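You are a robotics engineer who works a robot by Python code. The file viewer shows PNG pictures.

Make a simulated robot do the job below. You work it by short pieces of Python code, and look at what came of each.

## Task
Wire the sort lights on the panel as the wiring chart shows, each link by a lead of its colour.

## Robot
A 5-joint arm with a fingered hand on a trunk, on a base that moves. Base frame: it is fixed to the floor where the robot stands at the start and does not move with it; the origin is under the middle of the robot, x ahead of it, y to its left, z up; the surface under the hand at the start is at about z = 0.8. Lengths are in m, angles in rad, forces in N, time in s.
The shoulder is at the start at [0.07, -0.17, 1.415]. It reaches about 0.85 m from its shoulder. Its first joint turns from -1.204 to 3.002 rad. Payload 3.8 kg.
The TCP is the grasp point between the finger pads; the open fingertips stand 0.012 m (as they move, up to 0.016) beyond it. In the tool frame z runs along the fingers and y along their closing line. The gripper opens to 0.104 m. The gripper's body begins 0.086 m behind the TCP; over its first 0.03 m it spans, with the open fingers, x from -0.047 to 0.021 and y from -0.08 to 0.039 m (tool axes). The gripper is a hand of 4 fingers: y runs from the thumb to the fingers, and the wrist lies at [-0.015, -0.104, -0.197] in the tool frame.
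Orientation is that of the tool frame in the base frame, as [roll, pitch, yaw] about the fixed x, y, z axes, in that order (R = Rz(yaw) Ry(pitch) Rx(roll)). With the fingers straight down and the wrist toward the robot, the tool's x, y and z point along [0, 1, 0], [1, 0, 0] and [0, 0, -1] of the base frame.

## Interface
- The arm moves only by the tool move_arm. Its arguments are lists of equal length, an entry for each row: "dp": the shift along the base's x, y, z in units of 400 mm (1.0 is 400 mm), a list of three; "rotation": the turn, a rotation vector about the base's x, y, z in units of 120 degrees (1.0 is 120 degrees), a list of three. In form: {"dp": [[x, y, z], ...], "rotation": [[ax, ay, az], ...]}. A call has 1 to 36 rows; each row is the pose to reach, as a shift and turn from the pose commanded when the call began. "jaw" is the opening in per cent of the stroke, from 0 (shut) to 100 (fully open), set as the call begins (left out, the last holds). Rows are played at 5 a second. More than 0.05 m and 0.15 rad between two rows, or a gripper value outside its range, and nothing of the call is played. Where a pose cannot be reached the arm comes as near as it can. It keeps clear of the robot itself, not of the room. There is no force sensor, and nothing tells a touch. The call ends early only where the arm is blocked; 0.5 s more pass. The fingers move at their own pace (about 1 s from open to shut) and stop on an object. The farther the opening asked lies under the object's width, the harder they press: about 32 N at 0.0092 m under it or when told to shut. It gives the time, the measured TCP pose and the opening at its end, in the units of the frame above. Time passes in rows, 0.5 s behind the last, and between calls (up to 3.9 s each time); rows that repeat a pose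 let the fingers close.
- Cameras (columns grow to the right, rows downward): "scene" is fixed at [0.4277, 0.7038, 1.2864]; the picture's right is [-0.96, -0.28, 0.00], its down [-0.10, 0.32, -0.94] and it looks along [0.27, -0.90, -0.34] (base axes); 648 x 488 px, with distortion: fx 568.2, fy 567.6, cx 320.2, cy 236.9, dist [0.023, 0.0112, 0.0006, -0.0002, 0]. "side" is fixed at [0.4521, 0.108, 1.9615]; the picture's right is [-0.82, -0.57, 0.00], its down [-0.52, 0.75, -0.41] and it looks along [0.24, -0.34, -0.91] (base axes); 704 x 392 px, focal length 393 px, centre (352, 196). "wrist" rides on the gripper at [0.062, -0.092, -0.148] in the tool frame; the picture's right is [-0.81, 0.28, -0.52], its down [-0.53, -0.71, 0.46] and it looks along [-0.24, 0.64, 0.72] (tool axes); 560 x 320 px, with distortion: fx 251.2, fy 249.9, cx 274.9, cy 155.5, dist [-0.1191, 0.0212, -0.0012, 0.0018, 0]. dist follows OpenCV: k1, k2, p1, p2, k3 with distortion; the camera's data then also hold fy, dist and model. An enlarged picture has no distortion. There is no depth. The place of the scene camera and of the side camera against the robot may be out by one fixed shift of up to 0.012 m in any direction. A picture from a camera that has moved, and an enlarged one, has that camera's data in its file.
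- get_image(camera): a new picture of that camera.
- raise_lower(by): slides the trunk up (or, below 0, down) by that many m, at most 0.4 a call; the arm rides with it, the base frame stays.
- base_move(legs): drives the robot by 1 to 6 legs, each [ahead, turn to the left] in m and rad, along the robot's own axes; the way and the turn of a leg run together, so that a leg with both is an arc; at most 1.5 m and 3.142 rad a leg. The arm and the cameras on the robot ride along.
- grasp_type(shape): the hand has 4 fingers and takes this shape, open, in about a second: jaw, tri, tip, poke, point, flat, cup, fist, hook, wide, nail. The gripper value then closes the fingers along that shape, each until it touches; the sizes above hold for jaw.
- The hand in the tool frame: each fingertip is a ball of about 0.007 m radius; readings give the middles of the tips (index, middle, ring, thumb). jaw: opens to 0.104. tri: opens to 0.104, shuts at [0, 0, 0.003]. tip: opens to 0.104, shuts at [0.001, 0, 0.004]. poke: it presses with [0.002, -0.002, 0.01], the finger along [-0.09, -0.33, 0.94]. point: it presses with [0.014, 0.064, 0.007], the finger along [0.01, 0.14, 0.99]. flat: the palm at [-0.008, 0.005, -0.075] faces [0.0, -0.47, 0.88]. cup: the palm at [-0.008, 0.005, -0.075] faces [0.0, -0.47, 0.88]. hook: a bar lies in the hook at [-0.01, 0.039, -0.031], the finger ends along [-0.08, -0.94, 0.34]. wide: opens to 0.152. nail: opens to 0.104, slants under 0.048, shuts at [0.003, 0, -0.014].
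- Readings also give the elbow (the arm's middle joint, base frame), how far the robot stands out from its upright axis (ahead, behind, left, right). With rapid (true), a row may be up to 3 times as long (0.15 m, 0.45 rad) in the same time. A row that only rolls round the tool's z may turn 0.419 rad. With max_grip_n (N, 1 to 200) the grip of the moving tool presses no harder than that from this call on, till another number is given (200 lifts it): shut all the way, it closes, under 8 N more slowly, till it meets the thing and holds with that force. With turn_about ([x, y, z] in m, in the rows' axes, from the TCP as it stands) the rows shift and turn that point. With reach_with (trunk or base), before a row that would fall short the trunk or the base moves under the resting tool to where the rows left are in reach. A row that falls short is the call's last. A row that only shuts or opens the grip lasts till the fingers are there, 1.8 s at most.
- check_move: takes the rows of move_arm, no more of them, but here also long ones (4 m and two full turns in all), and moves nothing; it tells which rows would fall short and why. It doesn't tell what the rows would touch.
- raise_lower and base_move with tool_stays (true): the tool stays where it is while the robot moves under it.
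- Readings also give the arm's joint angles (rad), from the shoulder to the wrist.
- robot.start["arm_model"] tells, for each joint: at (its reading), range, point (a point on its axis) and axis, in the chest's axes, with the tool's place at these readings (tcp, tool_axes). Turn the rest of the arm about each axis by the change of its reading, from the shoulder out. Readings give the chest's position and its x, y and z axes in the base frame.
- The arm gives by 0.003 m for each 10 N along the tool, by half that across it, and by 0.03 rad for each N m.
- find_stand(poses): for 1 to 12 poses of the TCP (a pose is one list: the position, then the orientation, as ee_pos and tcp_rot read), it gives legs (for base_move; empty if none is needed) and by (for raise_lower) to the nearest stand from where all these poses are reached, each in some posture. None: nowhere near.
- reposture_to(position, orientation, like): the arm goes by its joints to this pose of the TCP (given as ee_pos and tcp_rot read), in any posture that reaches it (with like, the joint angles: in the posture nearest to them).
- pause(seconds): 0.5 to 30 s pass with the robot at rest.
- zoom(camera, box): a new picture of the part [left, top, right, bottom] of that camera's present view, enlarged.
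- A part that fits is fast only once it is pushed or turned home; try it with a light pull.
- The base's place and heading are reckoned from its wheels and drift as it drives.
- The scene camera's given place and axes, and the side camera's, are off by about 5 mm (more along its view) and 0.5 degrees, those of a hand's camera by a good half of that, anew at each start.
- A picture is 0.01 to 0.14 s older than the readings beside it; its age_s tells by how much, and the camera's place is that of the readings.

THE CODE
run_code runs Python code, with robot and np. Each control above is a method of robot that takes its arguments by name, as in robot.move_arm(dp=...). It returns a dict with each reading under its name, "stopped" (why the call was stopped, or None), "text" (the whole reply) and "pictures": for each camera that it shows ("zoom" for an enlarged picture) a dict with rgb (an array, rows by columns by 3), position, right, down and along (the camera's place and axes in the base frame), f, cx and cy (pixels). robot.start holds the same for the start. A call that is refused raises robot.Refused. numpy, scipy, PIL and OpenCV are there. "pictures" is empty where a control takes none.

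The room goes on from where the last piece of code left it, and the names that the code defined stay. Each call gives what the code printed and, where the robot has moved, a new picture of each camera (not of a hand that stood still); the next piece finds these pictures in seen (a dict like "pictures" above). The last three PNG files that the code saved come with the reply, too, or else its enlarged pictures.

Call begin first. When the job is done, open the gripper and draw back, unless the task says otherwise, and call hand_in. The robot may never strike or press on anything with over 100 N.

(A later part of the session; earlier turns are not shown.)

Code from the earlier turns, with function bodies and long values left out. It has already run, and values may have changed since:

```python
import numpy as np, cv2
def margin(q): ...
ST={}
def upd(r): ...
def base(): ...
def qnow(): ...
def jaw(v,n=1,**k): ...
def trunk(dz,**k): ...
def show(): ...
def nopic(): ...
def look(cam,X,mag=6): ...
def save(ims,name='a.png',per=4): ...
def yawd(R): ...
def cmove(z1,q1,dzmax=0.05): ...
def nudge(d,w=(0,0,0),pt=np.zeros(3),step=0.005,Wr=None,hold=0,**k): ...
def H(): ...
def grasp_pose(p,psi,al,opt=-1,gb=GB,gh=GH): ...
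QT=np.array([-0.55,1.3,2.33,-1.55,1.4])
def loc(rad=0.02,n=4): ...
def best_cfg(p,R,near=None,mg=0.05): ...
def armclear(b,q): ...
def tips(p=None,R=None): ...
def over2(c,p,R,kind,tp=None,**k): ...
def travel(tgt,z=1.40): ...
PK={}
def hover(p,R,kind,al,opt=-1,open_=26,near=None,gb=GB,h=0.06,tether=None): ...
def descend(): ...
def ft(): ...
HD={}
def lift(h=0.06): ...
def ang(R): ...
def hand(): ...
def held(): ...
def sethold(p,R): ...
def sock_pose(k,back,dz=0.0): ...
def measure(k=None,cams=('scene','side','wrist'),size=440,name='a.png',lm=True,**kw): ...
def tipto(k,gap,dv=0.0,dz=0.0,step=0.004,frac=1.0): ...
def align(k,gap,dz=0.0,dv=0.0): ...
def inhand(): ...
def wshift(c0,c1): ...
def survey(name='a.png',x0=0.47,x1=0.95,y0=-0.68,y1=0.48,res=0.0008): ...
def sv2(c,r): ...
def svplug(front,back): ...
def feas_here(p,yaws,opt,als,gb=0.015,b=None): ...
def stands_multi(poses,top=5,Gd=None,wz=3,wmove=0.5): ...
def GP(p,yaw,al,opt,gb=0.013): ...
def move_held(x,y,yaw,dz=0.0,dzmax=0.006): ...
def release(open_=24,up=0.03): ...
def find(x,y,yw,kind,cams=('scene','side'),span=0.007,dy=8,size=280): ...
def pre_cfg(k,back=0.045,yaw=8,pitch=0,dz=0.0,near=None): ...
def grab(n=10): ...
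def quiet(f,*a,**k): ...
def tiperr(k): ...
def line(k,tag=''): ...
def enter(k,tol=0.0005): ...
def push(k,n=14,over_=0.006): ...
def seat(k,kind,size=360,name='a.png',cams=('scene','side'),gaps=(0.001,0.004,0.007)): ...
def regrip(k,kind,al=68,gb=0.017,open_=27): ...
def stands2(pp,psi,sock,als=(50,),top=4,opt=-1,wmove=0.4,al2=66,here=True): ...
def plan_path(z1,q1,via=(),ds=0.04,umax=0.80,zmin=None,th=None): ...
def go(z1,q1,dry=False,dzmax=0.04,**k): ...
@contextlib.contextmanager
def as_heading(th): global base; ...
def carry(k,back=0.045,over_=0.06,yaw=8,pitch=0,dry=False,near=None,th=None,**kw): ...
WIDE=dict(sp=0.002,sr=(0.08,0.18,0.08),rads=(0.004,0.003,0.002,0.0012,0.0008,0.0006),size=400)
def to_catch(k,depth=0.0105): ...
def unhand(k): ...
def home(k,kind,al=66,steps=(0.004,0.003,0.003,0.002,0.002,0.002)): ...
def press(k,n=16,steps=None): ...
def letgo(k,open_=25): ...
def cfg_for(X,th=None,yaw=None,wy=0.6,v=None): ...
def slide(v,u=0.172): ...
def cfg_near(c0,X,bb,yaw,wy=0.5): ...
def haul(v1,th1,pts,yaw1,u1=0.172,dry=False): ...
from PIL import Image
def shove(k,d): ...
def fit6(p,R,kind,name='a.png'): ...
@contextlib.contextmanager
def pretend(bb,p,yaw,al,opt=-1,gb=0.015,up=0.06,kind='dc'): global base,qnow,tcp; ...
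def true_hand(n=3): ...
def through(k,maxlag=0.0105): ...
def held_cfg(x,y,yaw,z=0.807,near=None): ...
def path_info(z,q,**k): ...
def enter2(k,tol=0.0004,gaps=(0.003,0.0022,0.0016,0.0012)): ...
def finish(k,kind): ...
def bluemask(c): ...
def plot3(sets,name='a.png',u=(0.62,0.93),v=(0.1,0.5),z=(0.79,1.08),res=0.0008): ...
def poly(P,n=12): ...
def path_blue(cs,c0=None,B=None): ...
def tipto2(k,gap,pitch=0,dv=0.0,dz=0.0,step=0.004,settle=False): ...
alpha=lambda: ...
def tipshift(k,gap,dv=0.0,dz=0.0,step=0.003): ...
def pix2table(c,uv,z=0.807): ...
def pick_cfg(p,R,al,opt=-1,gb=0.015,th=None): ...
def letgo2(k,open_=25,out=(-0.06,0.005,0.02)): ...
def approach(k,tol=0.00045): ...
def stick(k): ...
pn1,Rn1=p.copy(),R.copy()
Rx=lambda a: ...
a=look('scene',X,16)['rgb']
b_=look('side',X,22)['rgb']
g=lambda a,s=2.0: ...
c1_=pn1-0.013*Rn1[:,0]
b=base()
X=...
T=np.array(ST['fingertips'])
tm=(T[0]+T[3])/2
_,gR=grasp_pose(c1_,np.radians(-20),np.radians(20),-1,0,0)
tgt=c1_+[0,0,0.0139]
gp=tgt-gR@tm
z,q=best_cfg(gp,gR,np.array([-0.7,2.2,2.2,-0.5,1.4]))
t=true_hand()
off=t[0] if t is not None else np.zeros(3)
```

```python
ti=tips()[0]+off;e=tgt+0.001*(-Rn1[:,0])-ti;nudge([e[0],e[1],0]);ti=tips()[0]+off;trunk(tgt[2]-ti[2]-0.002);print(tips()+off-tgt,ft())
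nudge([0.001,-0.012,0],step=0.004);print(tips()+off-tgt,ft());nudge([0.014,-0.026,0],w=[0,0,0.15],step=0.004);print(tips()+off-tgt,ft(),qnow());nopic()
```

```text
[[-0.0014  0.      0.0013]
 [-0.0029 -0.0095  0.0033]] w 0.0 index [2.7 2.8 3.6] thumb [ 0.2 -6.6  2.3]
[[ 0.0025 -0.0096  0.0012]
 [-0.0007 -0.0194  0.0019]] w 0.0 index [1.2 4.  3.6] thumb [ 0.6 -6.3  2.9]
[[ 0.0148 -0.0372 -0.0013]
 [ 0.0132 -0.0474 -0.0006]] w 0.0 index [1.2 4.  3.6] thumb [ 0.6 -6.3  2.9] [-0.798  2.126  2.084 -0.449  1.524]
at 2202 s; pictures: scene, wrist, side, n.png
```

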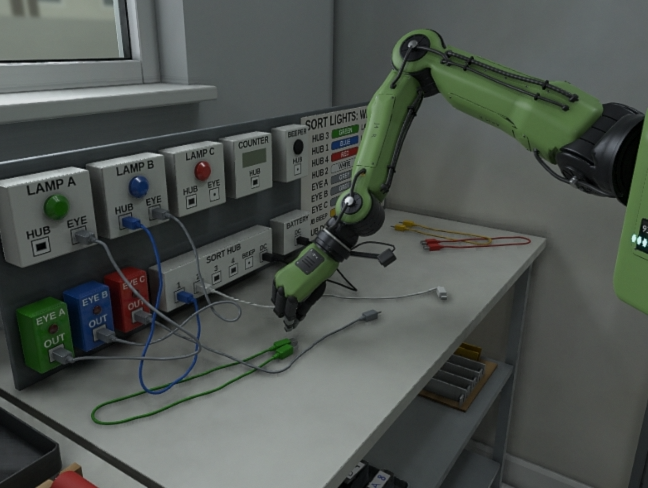

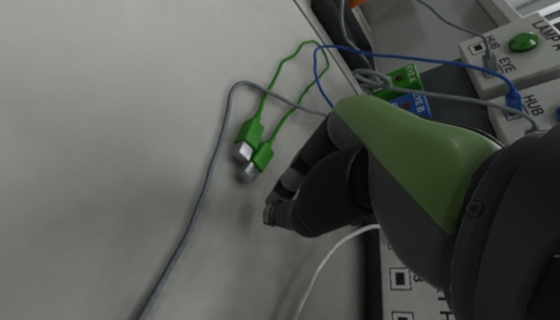

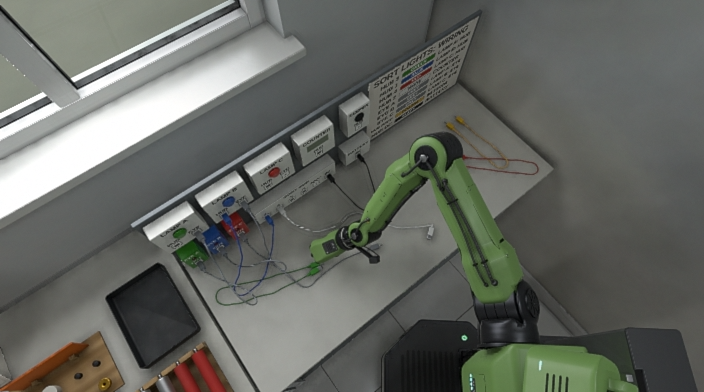

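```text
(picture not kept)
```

```python
nudge([0,0,0.008]);ti=tips()[0]+off;e=tgt+0.001*(-Rn1[:,0])-ti;nudge([e[0],e[1],0],w=[0,0,-0.15],step=0.008)
t=true_hand();off=t[0] if t is not None else off;print(off)
for i in range(4):
    ti=tips()[0]+off;e=tgt+0.001*(-Rn1[:,0])+[0,0,-0.0025]-ti
    if np.abs(e).max()<0.0008: break
    nudge(e if i else [e[0],e[1],e[2]+0.004],step=0.003);print((tips()+off-tgt)*1e3,ft())
save([over2(look(c,c1_+[0,0,0.01]),pn1,Rn1,'usb',tips()+off,span=0.06,size=400) for c in('scene','wrist')],'a.png',3);nopic()
```

```text
[ 0.0006  0.0002 -0.0007]
[[  0.9368   0.6483   1.6214]
 [ -1.3596 -10.3627   2.5928]] w 0.0 index [1.2 4.  3.6] thumb [-0.8 -7.1  3.1]
[[-1.0231  0.4132  0.1797]
 [-1.004  -9.3372  1.0676]] w 0.0 index [1.6 2.7 4. ] thumb [-2.  -6.4  4.3]
[[-0.0543 -1.0143  0.2085]
 [ 0.6643 -9.786   2.1294]] w 0.0 index [1.8 1.2 3.2] thumb [-2.5 -6.7  2.7]
[[-0.2006  0.5625  1.2531]
 [ 0.6942 -8.2313  0.8954]] w 0.0 index [1.2 0.2 2.4] thumb [-2.4 -7.7  4.1]
at 2209 s; pictures: scene, wrist, side, a.png, n.png
```

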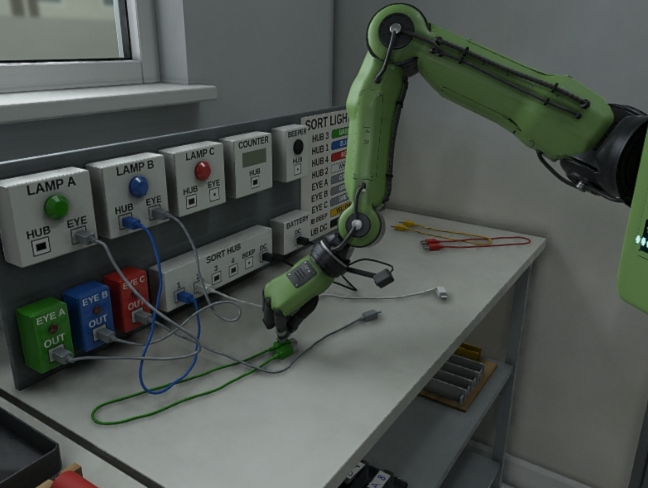

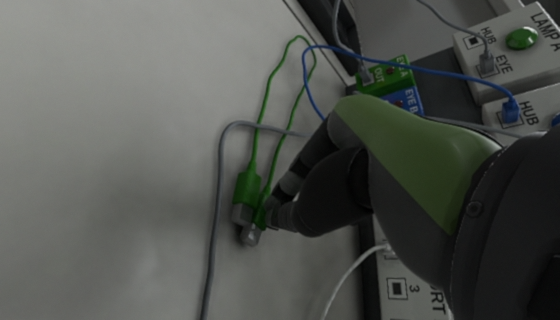

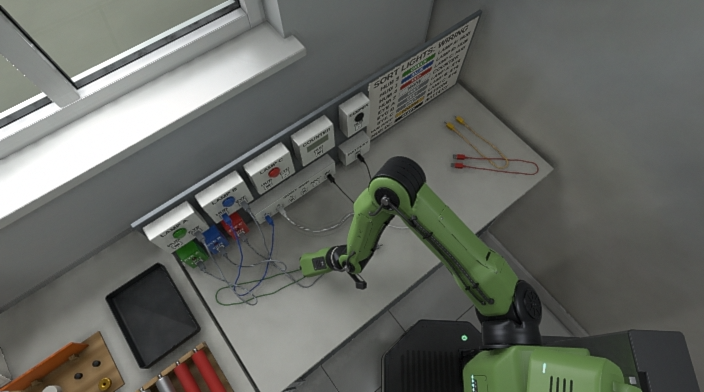

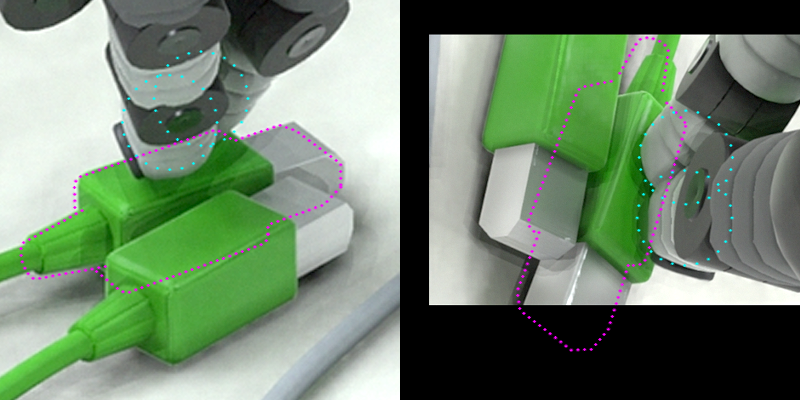

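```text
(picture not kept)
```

```python
nudge([0,0,0.0025]);nudge([0.0,-0.015,0],step=0.003);print((tips()+off-tgt)*1e3,ft())
nudge([0.008,-0.022,0],step=0.003);print((tips()+off-tgt)*1e3,ft())
a=look('scene',np.array([0.71,0.12,0.81]),7)['rgb'];Image.fromarray(g(a,1.6)).save('a.png');nopic()
```

```text
[[  2.9603  -8.2227   0.4532]
 [  1.2975 -17.2986   3.2806]] w 0.0 index [0.8 4.7 5.5] thumb [-1.9 -4.3  3.3]
[[ 10.4111 -34.4736  -5.693 ]
 [  9.6251 -44.5758  -4.3117]] w 0.0 index [1.7 3.2 3.1] thumb [-1.5 -6.5  2.6]
at 2214 s; pictures: scene, wrist, side, a.png, n.png
```

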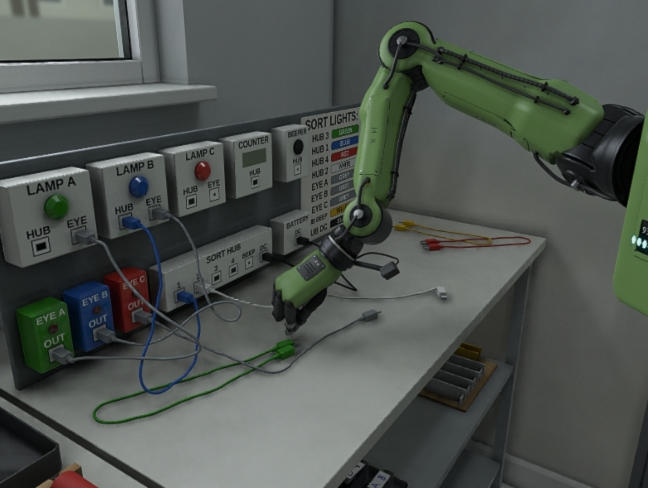

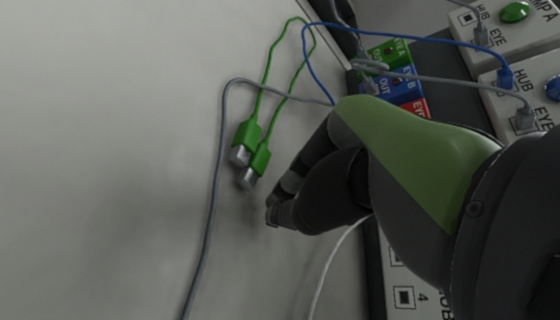

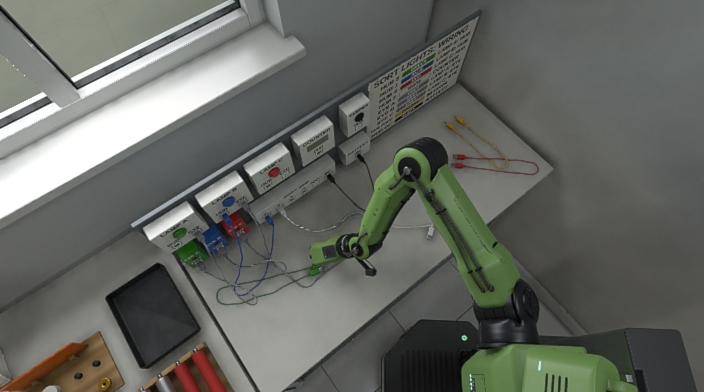

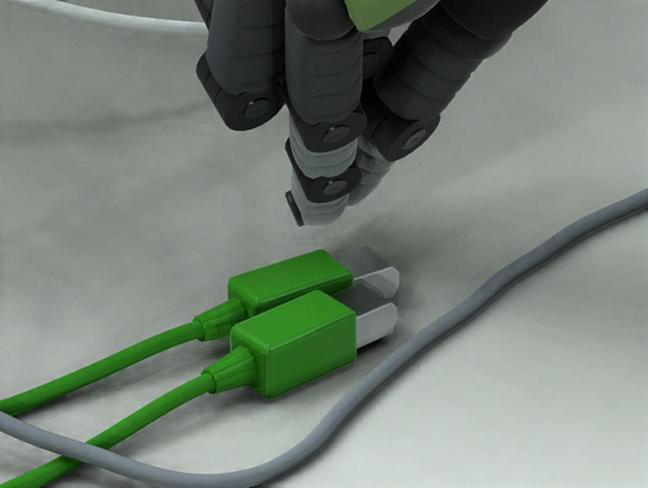

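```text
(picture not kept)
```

```python
nudge([0.0,-0.02,0.03],step=0.01)
p,R,i1=find(pn1[0]+0.001,pn1[1]-0.003,-107,'usb',cams=('scene',));pn1,Rn1=p.copy(),R.copy()
p,R,i2=find(0.693,0.143,-97,'usb',cams=('scene',));pn2,Rn2=p.copy(),R.copy();save(i1+i2,'a.png',2)
for p,R in((pn1,Rn1),(pn2,Rn2)): print([ (p+R@[x,y,0]).round(4)[:2] for x,y in((0.0132,0.006),(0.0132,-0.006),(0,-0.007),(-0.026,-0.007))])
nopic()
```

```text
plug [0.6991 0.129  0.807 ] -112.8 [0.69]
plug [0.6887 0.1435 0.807 ] -104.0 [0.91]
[array([0.6995, 0.1145]), array([0.6885, 0.1192]), array([0.6927, 0.1317]), array([0.7028, 0.1557])]
[array([0.6913, 0.1292]), array([0.6796, 0.1321]), array([0.6819, 0.1452]), array([0.6881, 0.1704])]
at 2217 s; pictures: scene, wrist, side, a.png, n.png
```

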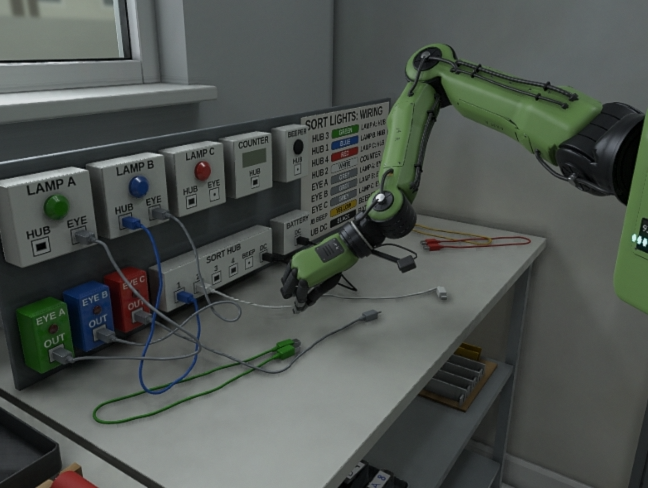

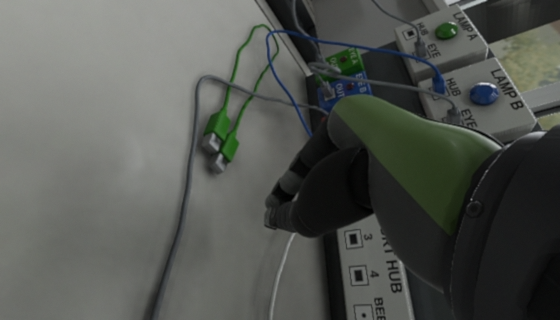

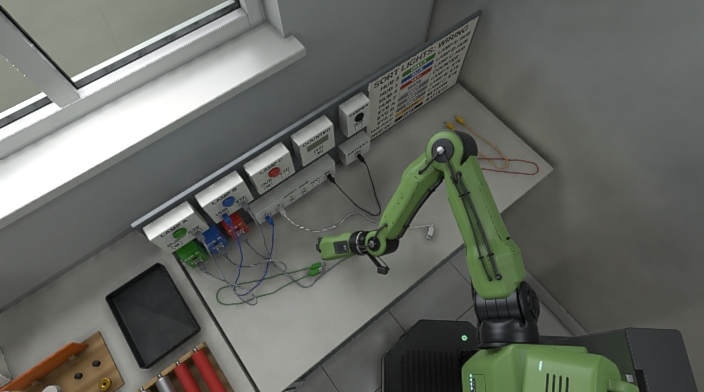

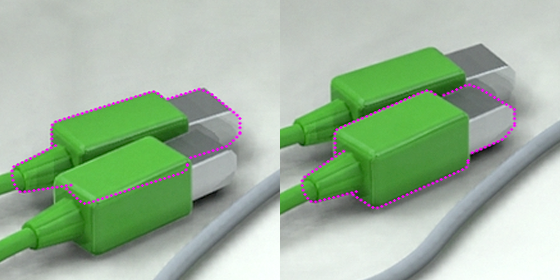

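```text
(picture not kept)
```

```python
S0=np.array([0.678,0.1205,0.8095]);T=np.array(ST['fingertips'])
for al,yw in((20,-5),(15,-10),(20,-15),(25,0)):
    try:
        _,gR=grasp_pose(S0,np.radians(yw),np.radians(al),-1,0,0);gp=S0-gR@T[0];z,q=best_cfg(gp-off,gR,qnow());print(al,yw,z,q,margin(q));break
    except Exception as e: print(al,yw,e)
cmove(z+0.03,q,0.02);t=true_hand();print(t and t[:3]);off=t[0] if t is not None else off
e=S0-(tips()[0]+off);nudge([e[0],e[1],0]);e=S0-(tips()[0]+off);trunk(e[2]+0.006);print((tips()+off-S0)*1e3)
save([over2(look(c,S0),pn1,Rn1,'usb',tips()+off,span=0.08,size=450) for c in('scene',)],'a.png',3);nopic()
```

```text
20 -5 1.1171847202187104 [-0.7729  2.1733  2.2045 -0.4855  1.4948] 0.3084601147719952
(array([0.0009, 0.0008, 0.0004]), array([-0.0014, -0.001 ,  0.0012]), (6, 6, 0.01))
[[  0.0971  -0.1952   5.9674]
 [  1.9955 -12.1022   7.5949]]
at 2224 s; pictures: scene, wrist, side, a.png, n.png
```

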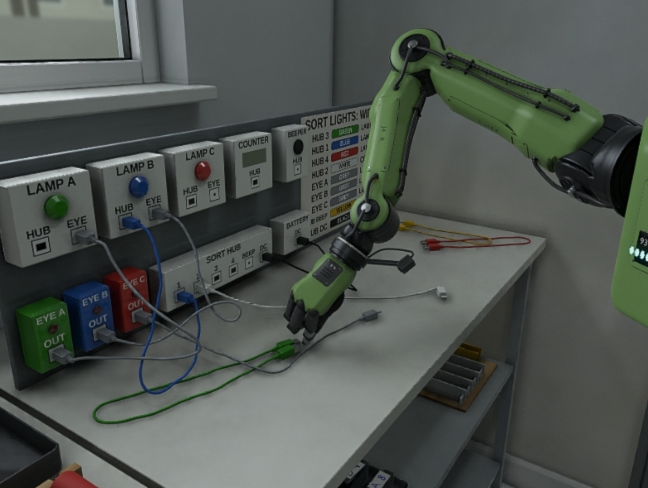

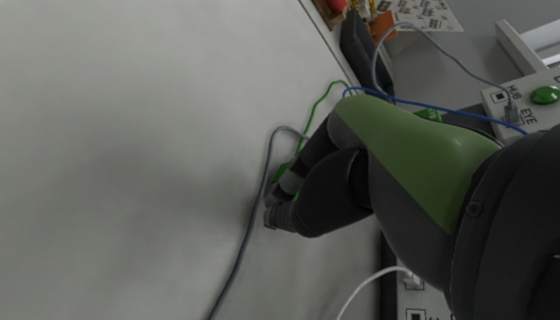

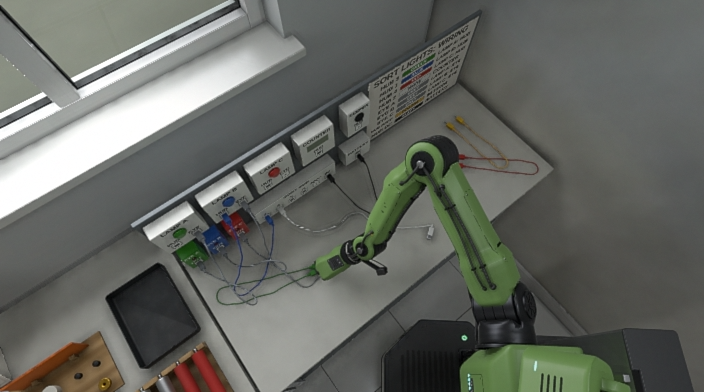

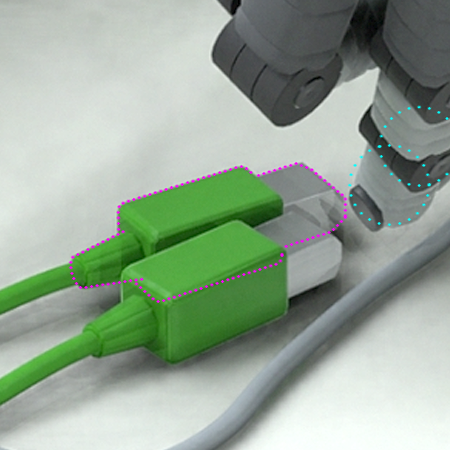

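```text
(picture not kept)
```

```python
trunk(S0[2]-(tips()[0]+off)[2])
for X in((0.690,0.1205),(0.700,0.122),(0.710,0.127),(0.722,0.133),(0.738,0.137)):
    e=np.r_[X,0.8097]-(tips()[0]+off);nudge(e,step=0.004);print((tips()[0]+off).round(4))
nudge([-0.006,0,0.002]);lift(0.06)
a=look('scene',np.array([0.72,0.13,0.81]),6)['rgb'];Image.fromarray(g(a,1.6)).save('a.png');nopic()
```

```text
[0.6903 0.1254 0.8092]
[0.7001 0.1222 0.8086]
[0.7091 0.125  0.8094]
[0.7238 0.1333 0.811 ]
[0.7374 0.1347 0.8085]
at 2236 s; pictures: scene, wrist, side, a.png, n.png
```

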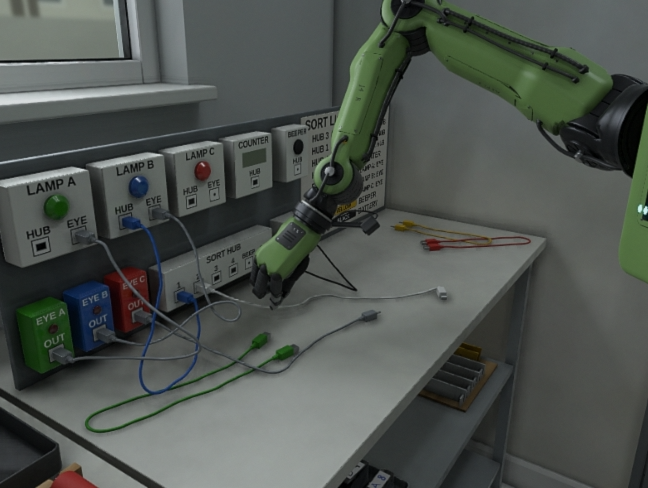

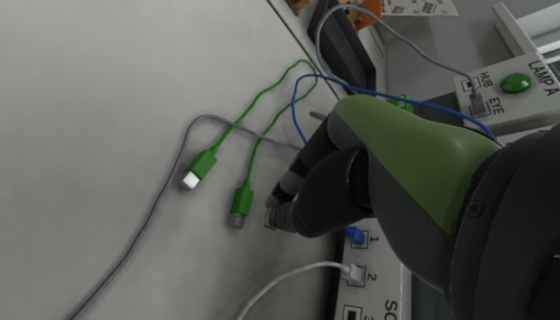

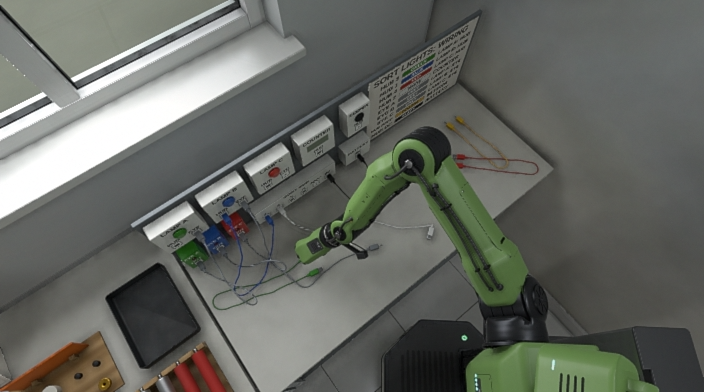

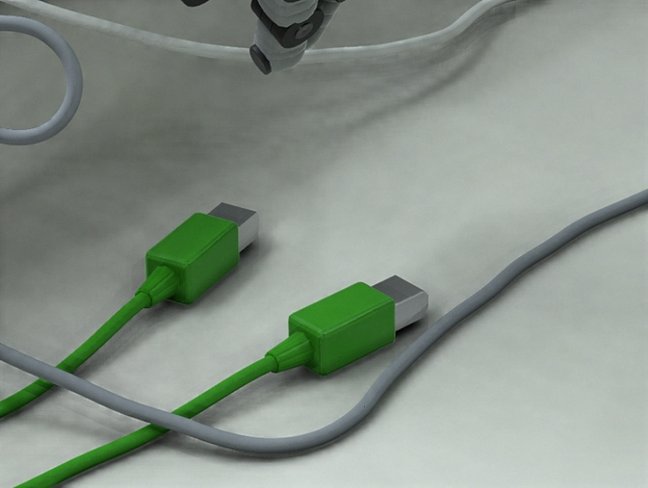

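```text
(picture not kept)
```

```python
p,R,i1=find(0.742,0.143,-80,'usb',cams=('scene',),span=0.01,dy=12);pn1,Rn1=p.copy(),R.copy();save(i1,'a.png',2)
for al in(0,15):
    print('al',al);stands_multi([[GP(pn1,yawd(Rn1),al,-1,0.013),GP(np.array([0.725,0.04,0.807]),-35,al,-1,0.013)]])
b=base()
for th in(40,50,60,70):
    print(th,end=' ');bb=np.array([b[0],b[1],np.radians(th)]);feas_here(pn1,[yawd(Rn1)],-1,[0,10,20,30],0.013,b=bb)
    print(th,end=' ');feas_here(np.array([0.725,0.04,0.807]),[-35],-1,[0,10,20,30],0.013,b=bb)
nopic()
```

```text
plug [0.7502 0.1396 0.807 ] -82.9 [0.8]
al 0
0.40 stand 0.18 0.00 65 [['1.35a m0.85 e1.67', '1.34a m0.27 e1.73']]
0.40 stand 0.18 -0.03 65 [['1.33a m0.76 e1.70', '1.31a m0.26 e1.83']]
0.40 stand 0.18 0.03 65 [['1.37a m0.84 e1.64', '1.37a m0.28 e1.63']]
0.40 stand 0.18 -0.03 70 [['1.36a m0.88 e1.61', '1.36a m0.30 e1.68']]
0.40 stand 0.18 -0.06 65 [['1.30a m0.65 e1.74', '1.28a m0.25 e1.91']]
al 15
0.37 stand 0.10 0.00 65 [['1.31a m0.65 e1.48', '1.31a m0.31 e1.72']]
0.38 stand 0.10 0.06 60 [['1.32a m0.73 e1.50', '1.32a m0.33 e1.66']]
0.38 stand 0.10 0.09 55 [['1.30a m0.70 e1.57', '1.30a m0.30 e1.70']]
0.39 stand 0.10 0.03 65 [['1.34a m0.77 e1.42', '1.34a m0.37 e1.59']]
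0.40 stand 0.10 -0.03 70 [['1.33a m0.71 e1.37', '1.32a m0.34 e1.66']]
40   -82            |           |           |           
40   -35 1.11b      |1.12b      |           |1.23a      
50   -82            |           |           |           
50   -35 1.19b      |1.19b      |1.19b      |1.27a      
60   -82 1.32a      |1.20a      |           |           
60   -35            |           |           |1.26a,1.20b
70   -82 1.40a      |1.34a      |1.25a      |           
70   -35 1.34a      |1.34a      |           |
at 2238 s; pictures: a.png, n.png
```

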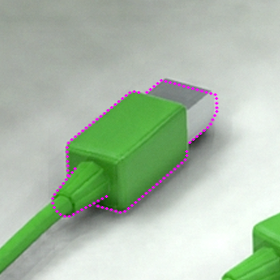

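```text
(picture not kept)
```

```python
nudge([-0.04,-0.04,0.05],step=0.015);jaw(24,3);z,q=pick_cfg(pn1,Rn1,6,-1,0.013,th=70);print(z,q)
go(1.46,QT,th=70);loc(0.01);loc(0.004,3)
save(hover(pn1,Rn1,'usb',6,opt=-1,open_=24,gb=0.013,via=[(0.70,0.11,0.98),(0.745,0.145,0.92)]),'a.png',3);show();nopic()
```

```text
1.3656672770271072 [-0.1059  0.6412  1.443  -1.1561  1.1923]
loc (21, 21, 0.05) shift [ 0.   1.7 -0.4] [-0.27  0.07  0.22]
loc (15, 15, 0.04) shift [ 0.1  0.1 -0.3] [-0.27  0.09 -0.01]
pick cfg 1.367 [-0.1096  0.6422  1.4408 -1.1529  1.1971] [0.033 0.223 0.173 0.153]
off [-1.5505  0.4293  0.1966] [0.74] (array([ 1.5, -1. ,  1.4]), array([-0.13, -0.05, -0.18]))
tcp [0.7501 0.1511 0.836 ] base [ 0.1418 -0.0351  1.3896] hd 70.2 q [-0.108  0.644  1.442 -1.157  1.199] w 0.0258
at 2284 s; pictures: scene, wrist, side, a.png, n.png
```

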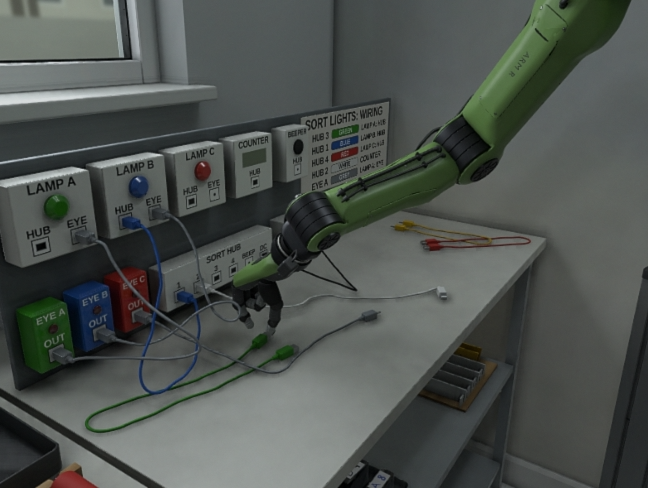

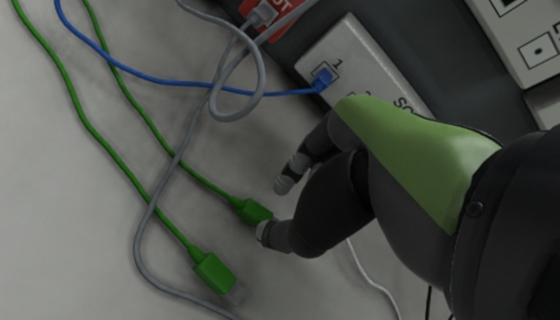

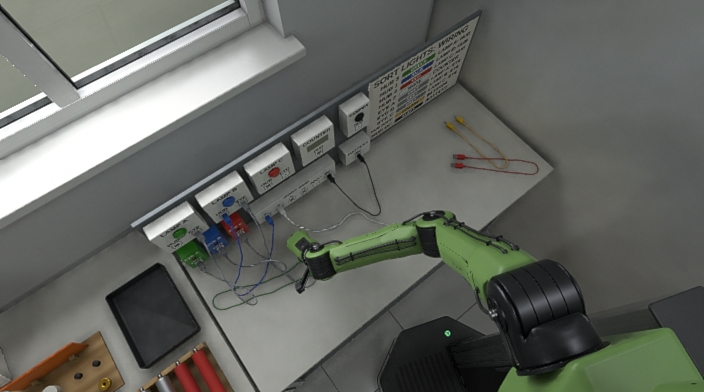

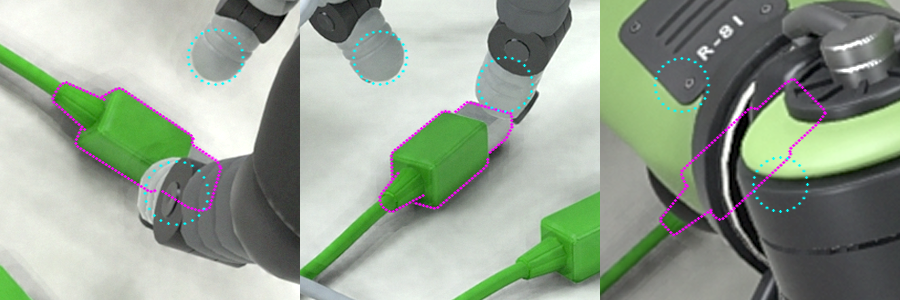

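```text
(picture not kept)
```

```python
descend();grab(8);lift(0.02)
for x,y,yw in((0.745,0.105,-72),(0.738,0.07,-58),(0.732,0.04,-42)):
    try: zq=held_cfg(x,y,yw,0.825);cmove(*zq,0.02)
    except RuntimeError as e: print(e);nudge(np.array([x,y,0.825])-held()[0],w=[0,0,np.radians(yw-yawd(held()[1]))],pt=HD['P'],step=0.008)
    print(held()[0],ang(held()[1]),ft())
trunk(0.8078-held()[0][2]);print(held()[0],ang(held()[1]));release(24,0.10);show();nopic()
```

```text
down (array([-2.3,  1.5,  0.3]), array([ 0.24, -0.18, -0.11]))
w 8.7 index [ 1.7 11.   3.3] thumb [ -0.7 -14.1   3.6]
[0.7448 0.105  0.8259] yaw -71.8 nose-up 0.1 roll 0.1 w 10.8 index [ 1.7 11.   3.3] thumb [ -0.5 -13.6   2.7]
no solution
[0.7384 0.0701 0.8248] yaw -58.3 nose-up 0.6 roll 1.9 w 10.9 index [ 1.7 11.   3.3] thumb [ -0.5 -13.6   2.7]
[0.7321 0.0387 0.8244] yaw -42.3 nose-up 0.1 roll -0.3 w 10.9 index [ 1.7 11.   3.3] thumb [ -0.5 -13.6   2.7]
[0.7328 0.0395 0.809 ] yaw -42.3 nose-up 0.1 roll -0.2
tcp [0.7225 0.0469 0.9125] base [ 0.1415 -0.0357  1.4324] hd 70.2 q [-0.848  1.164  1.705 -0.475  1.405] w 0.0246
at 2307 s; pictures: scene, wrist, side, n.png
```

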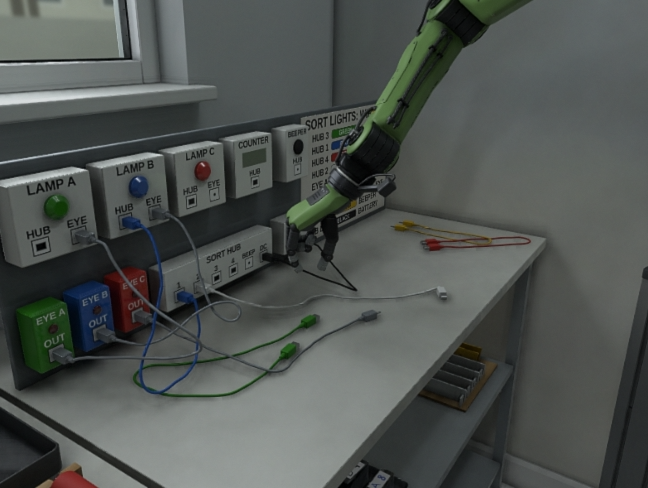

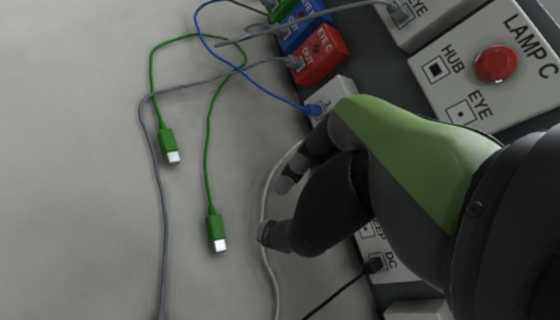

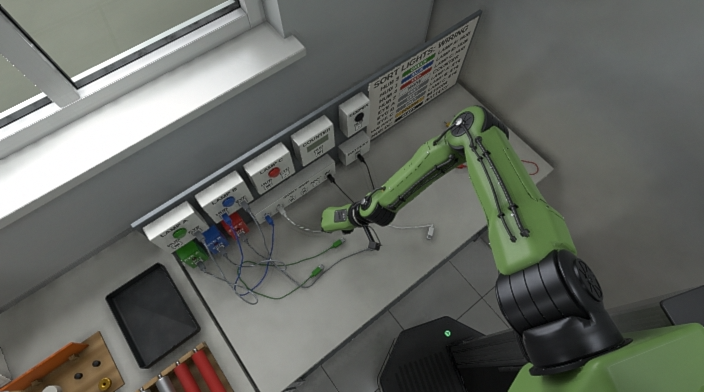

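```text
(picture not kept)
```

```python
X=np.array([0.76,0.30,0.84]);a=look('scene',X,3.2)['rgb'];b_=look('side',X,5)['rgb'];Image.fromarray(g(a,1.5)).resize((972,732),Image.BICUBIC).save('a.png');Image.fromarray(g(b_,1.4)).resize((1056,588),Image.BICUBIC).save('b.png');nopic()
```

```text
at 2307 s; pictures: a.png, b.png, n.png
```

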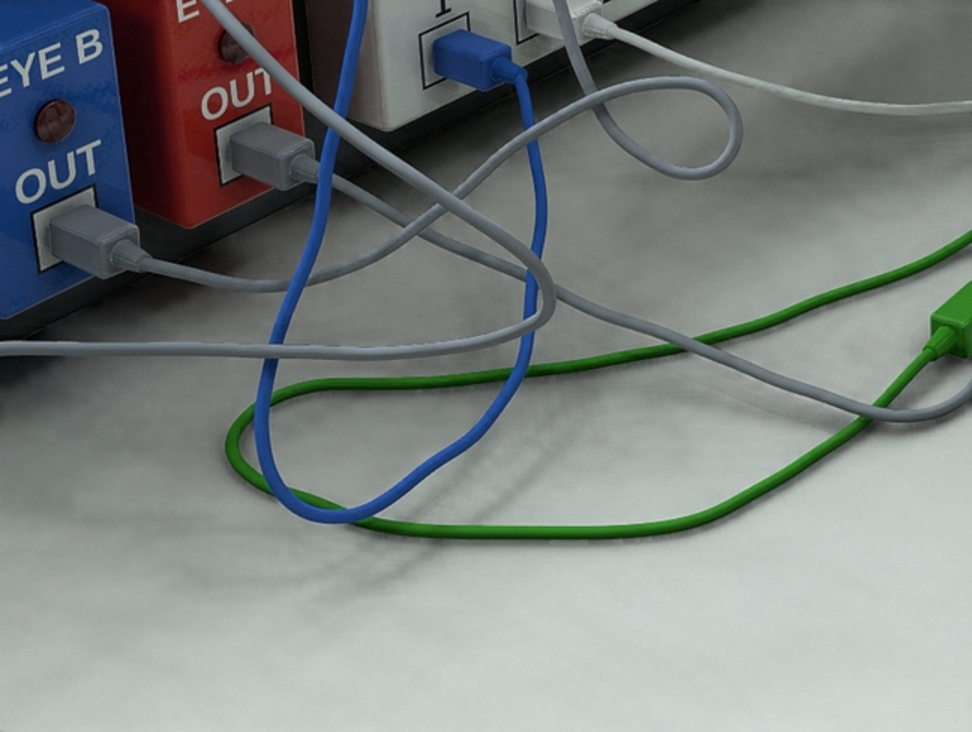

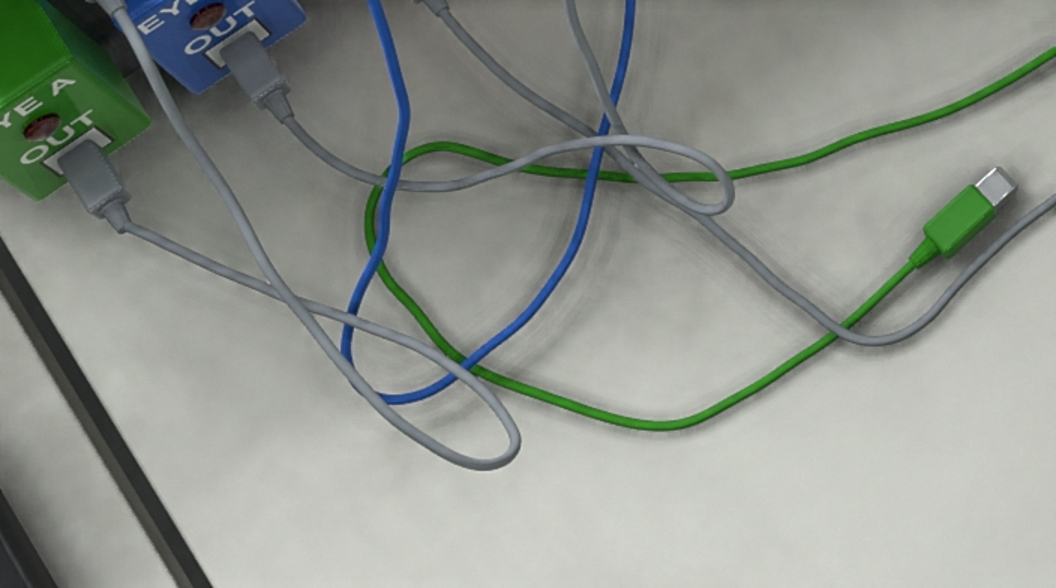

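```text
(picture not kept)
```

```python
go(1.45,QT);cs_=look('scene',np.array([0.72,0.05,0.807]),8)
p,R,i1=find(0.725,0.036,-78,'usb',cams=('scene',),span=0.012,dy=15);pn1,Rn1=p.copy(),R.copy();save(i1,'a.png',2)
o=stands2(pn1,np.radians(yawd(Rn1)),'H3',als=(50,),top=6);nopic()
```

```text
plug [0.7206 0.0376 0.807 ] -93.8 [0.8]
2.10 al 50 at 0.175 -0.18 pick 100 z 1.37 q [-0.02  0.69  0.92 -1.73  1.2 ] | plug 60 z 1.08 q [-0.75  2.21  1.78 -0.47  1.31] drift 0.8 | z2 1.00
2.22 al 50 at 0.175 -0.15 pick 100 z 1.39 q [-0.06  0.67  0.87 -1.65  1.24] | plug 55 z 1.06 q [-0.7   2.29  1.82 -0.42  1.33] drift 0.9 | z2 0.98
2.36 al 50 at 0.175 -0.24 pick 105 z 1.35 q [ 0.12  0.73  0.71 -1.69  1.16] | plug 70 z 1.13 q [-0.82  2.08  1.69 -0.52  1.29] drift 0.8 | z2 1.04
2.38 al 50 at 0.175 -0.12 pick 100 z 1.41 q [-0.1   0.64  0.82 -1.57  1.27] | plug 55 z 1.08 q [-0.67  2.15  1.85 -0.44  1.18] drift 1.0 | z2 0.99
2.38 al 50 at 0.175 -0.27 pick 105 z 1.32 q [ 0.16  0.77  0.79 -1.79  1.11] | plug 70 z 1.12 q [-0.89  2.21  1.63 -0.5   1.44] drift 0.8 | z2 1.05
2.41 al 50 at 0.130 -0.21 pick 100 z 1.32 q [ 0.09  0.78  0.81 -1.71  1.08] | plug 65 z 1.09 q [-0.79  2.15  1.57 -0.33  1.3 ] drift 1.2 | z2 1.01
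4.07 al 50 at 0.141 -0.04 (here) pick 90 z 1.38 q [-0.25  0.7   1.12 -1.64  1.22] | plug 50 z 1.08 q [-0.61  2.    1.76 -0.26  0.98] drift 2.3 | z2 1.00
at 2319 s; pictures: scene, wrist, side, a.png, n.png
```

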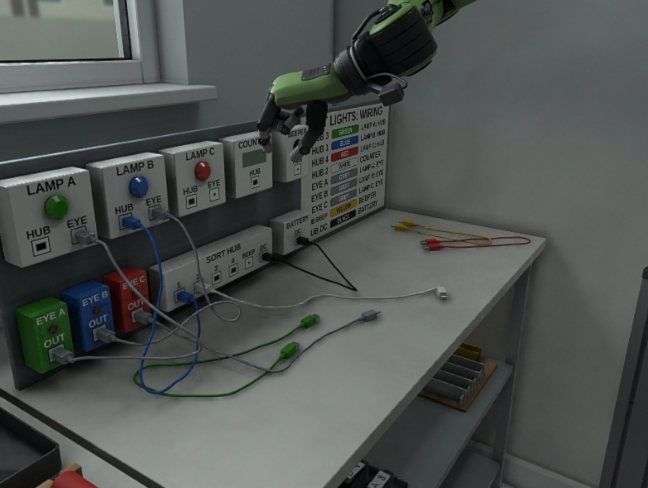

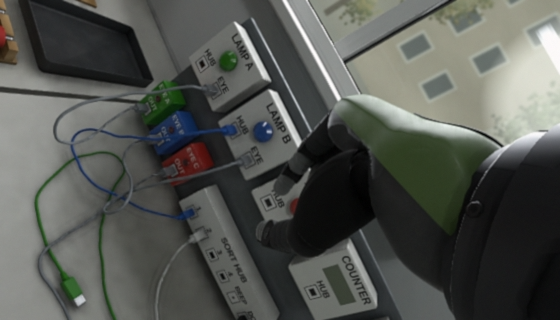

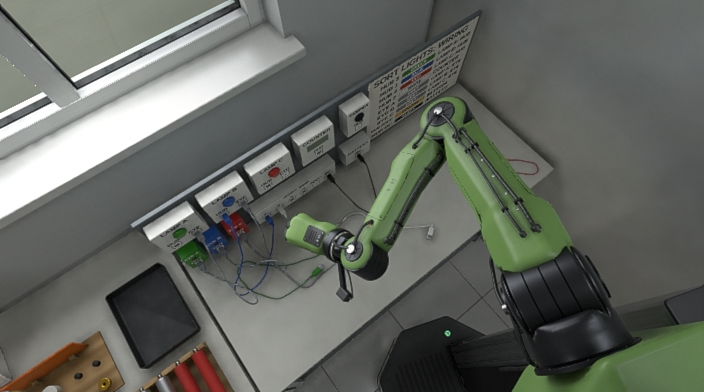

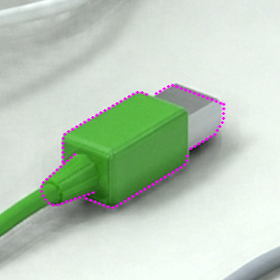

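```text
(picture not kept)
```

```python
travel((0.172,-0.18,100));k='H3'
p,R,i1=find(pn1[0],pn1[1],yawd(Rn1),'usb',cams=('scene',));pn1,Rn1=p.copy(),R.copy()
save(hover(pn1,Rn1,'usb',51),'a.png',3);show();nopic()
```

```text
legs [[0.0, 0.56], [-0.148, 0.0], [0.0, -0.04]]
loc (3, 3, 0.01) shift [-2.3  2.7 -0.6] [-0.16 -0.16  0.41]
loc (3, 3, 0.0) shift [ 0.1  0.  -0.6] [-0.16 -0.15 -0.01]
tcp [0.5698 0.255  1.0797] base [ 0.1719 -0.1812  1.3999] hd 99.6 q [-0.555  1.306  2.328 -1.548  1.41 ] w 0.0246
plug [0.7205 0.0376 0.807 ] -93.9 [0.8]
pick cfg 1.354 [-0.0167  0.7079  0.9471 -1.7731  1.1732] [0.022 0.225 0.126 0.091]
landmarks (11, 11, 0.02) [-1.2  1.   0. ]
off [-1.0221  1.9587  0.7007] [0.77] (array([0.2, 1.6, 0.5]), array([ 0.22, -0.18, -0.25]))
tcp [0.7219 0.0564 0.8342] base [ 0.1701 -0.1795  1.376 ] hd 99.6 q [-0.014  0.707  0.941 -1.768  1.178] w 0.0262
at 2344 s; pictures: scene, wrist, side, a.png, n.png
```

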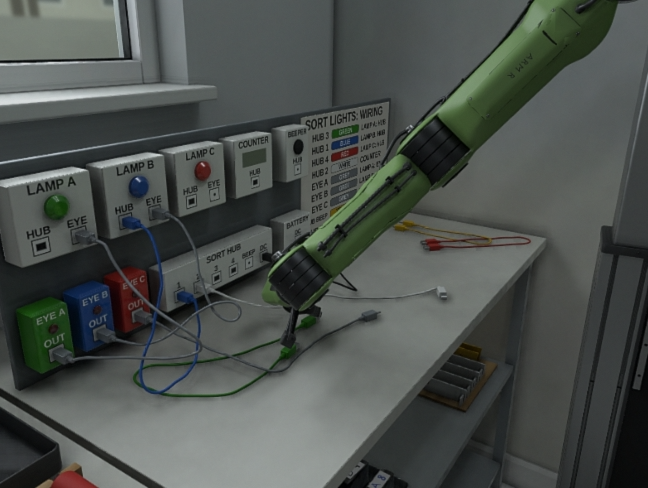

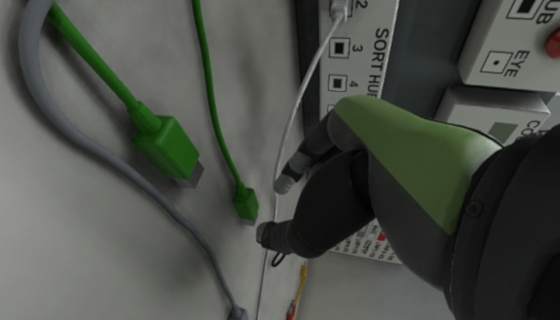

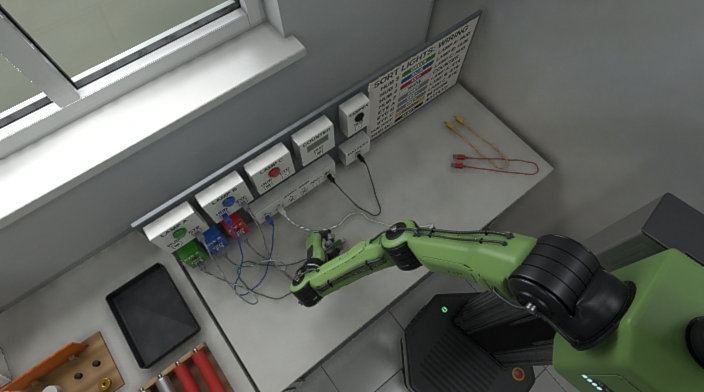

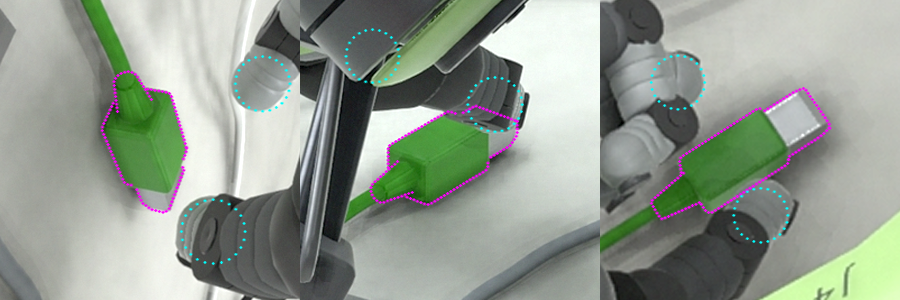

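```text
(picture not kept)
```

```python
PK['gp']=PK['gp']-[0,0,0.0007];descend();grab(10);lift(0.09);show()
with as_heading(60): z,q=pre_cfg(k,0.045,6,3)
print(z,q);path_info(z+0.06,q,th=60,via=[(0.73,0.06,0.925),(0.78,0.075,0.925)]);nopic()
```

```text
down (array([ 1.7,  0.8, -0.2]), array([-0.13, -0.3 ,  0.39]))
w 10.5 index [ 0.6 12.1  4.6] thumb [  0.2 -11.7   3.5]
tcp [0.7227 0.052  0.9008] base [ 0.1728 -0.179   1.4415] hd 99.6 q [-0.028  0.71   0.951 -1.77   1.169] w 0.0105
1.0502165684725955 [-0.5804  2.0688  1.9831 -0.598   1.0067]
clear 0.050
[0.726 0.055 0.907] yaw -92.3 nose-up -2.2 roll -1.7 [ 1.44 -0.04  0.71  1.05 -1.78  1.15]
[0.728 0.057 0.915] yaw -89.5 nose-up -5.3 roll -2.7 [ 1.44 -0.06  0.72  1.16 -1.77  1.13]
[0.73  0.059 0.922] yaw -85.0 nose-up -9.2 roll -3.2 [ 1.44 -0.11  0.73  1.31 -1.75  1.11]
[0.735 0.062 0.925] yaw -78.2 nose-up -13.9 roll -2.3 [ 1.43 -0.18  0.76  1.47 -1.69  1.1 ]
[0.743 0.064 0.925] yaw -69.5 nose-up -18.3 roll -0.1 [ 1.42 -0.27  0.81  1.62 -1.6   1.1 ]
[0.751 0.066 0.925] yaw -59.8 nose-up -21.3 roll 2.8 [ 1.39 -0.35  0.89  1.75 -1.5   1.1 ]
[0.758 0.068 0.925] yaw -50.3 nose-up -22.6 roll 5.7 [ 1.37 -0.42  0.98  1.85 -1.4   1.09]
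[0.766 0.071 0.925] yaw -41.6 nose-up -22.4 roll 8.1 [ 1.34 -0.48  1.08  1.93 -1.3   1.09]
[0.774 0.073 0.925] yaw -33.9 nose-up -21.1 roll 9.8 [ 1.32 -0.52  1.18  1.98 -1.21  1.08]
[0.781 0.075 0.925] yaw -27.2 nose-up -19.1 roll 10.8 [ 1.29 -0.55  1.29  2.01 -1.13  1.08]
[0.789 0.076 0.924] yaw -21.5 nose-up -16.8 roll 11.1 [ 1.27 -0.57  1.39  2.03 -1.05  1.07]
[0.797 0.077 0.923] yaw -16.4 nose-up -14.3 roll 11.0 [ 1.25 -0.58  1.49  2.05 -0.98  1.06]
[0.805 0.078 0.923] yaw -11.8 nose-up -11.7 roll 10.5 [ 1.22 -0.58  1.59  2.05 -0.91  1.06]
[0.813 0.079 0.922] yaw -7.5 nose-up -9.0 roll 9.7 [ 1.2  -0.58  1.69  2.05 -0.83  1.05]
[0.821 0.08  0.921] yaw -3.2 nose-up -6.0 roll 8.3 [ 1.17 -0.57  1.79  2.04 -0.76  1.04]
[0.829 0.081 0.92 ] yaw 1.1 nose-up -2.4 roll 5.6 [ 1.14 -0.57  1.91  2.03 -0.68  1.03]
[0.837 0.082 0.92 ] yaw 5.5 nose-up 1.7 roll 1.1 [ 1.11 -0.58  2.06  2.01 -0.61  1.02]
[0.845 0.083 0.919] yaw 6.0 nose-up 3.0 roll -0.0 [ 1.11 -0.58  2.07  1.98 -0.6   1.01]
at 2351 s; pictures: scene, wrist, side, n.png
```

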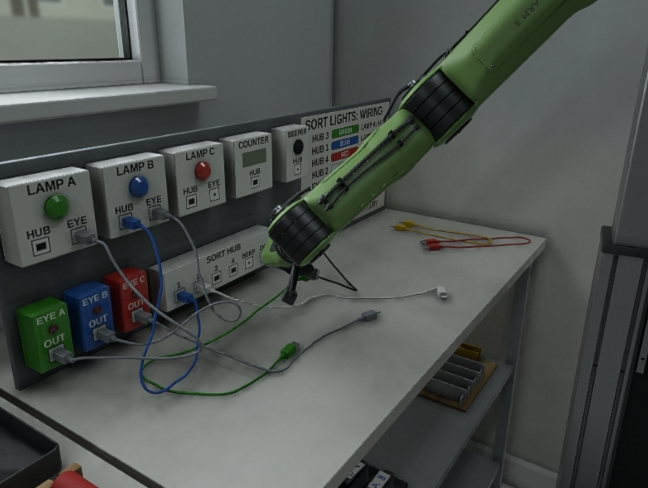

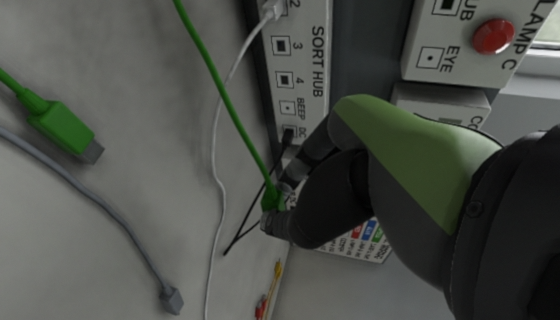

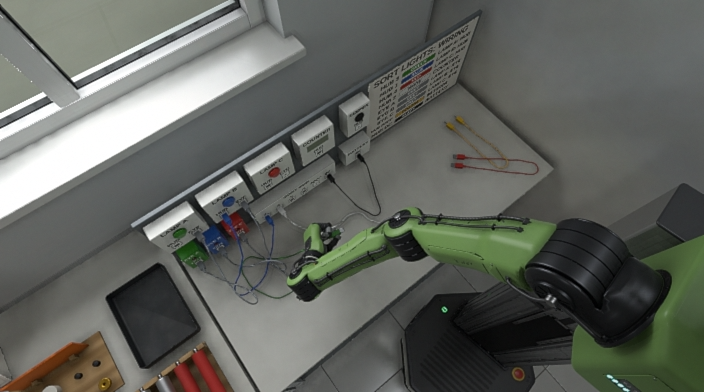

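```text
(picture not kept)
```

```python
carry(k,back=0.045,over_=0.06,yaw=6,pitch=3,th=60,via=[(0.73,0.06,0.925),(0.78,0.075,0.925)]);show();print(ft());r=measure(k,**WIDE);print(inhand());nopic()
```

```text
pre 1.05 [-0.5804  2.0688  1.9831 -0.598   1.0067]
loc (8, 8, 0.05) shift [ 2.3 -2.1  0.6] [-0.15 -0.16 -0.13]
tcp [0.8435 0.0862 0.8595] base [ 0.1714 -0.1815  1.0469] hd 59.8 q [-0.59   2.112  1.979 -0.599  1.054] w 0.01
w 10.0 index [ 1.1 11.   3.4] thumb [  0.  -12.7   3.2]
landmarks (5, 5, 0.03) off [-1.1 -0.1  0.9] [-0.12 -0.19 -0.2 ]
moved in hand [-2.7  1.6  2.3] [ -6.8 -13.1  -2. ] ['66/103(pin 31)', '53/66(pin 53)', '63/94(pin 0)'] wrist off [-0.2  0.4  0.2]
tip-socket (u,v,z) mm [-36.5   4.4   6.8] face [-49.2   3.3   3.3] yaw 4.8 nose-up 15.5 roll -8.0
P [-8.9  0.  13.1]  yaw -1.0 nose-up 12.4 roll -8.4
at 2407 s; pictures: scene, wrist, side, a.png, n.png
```

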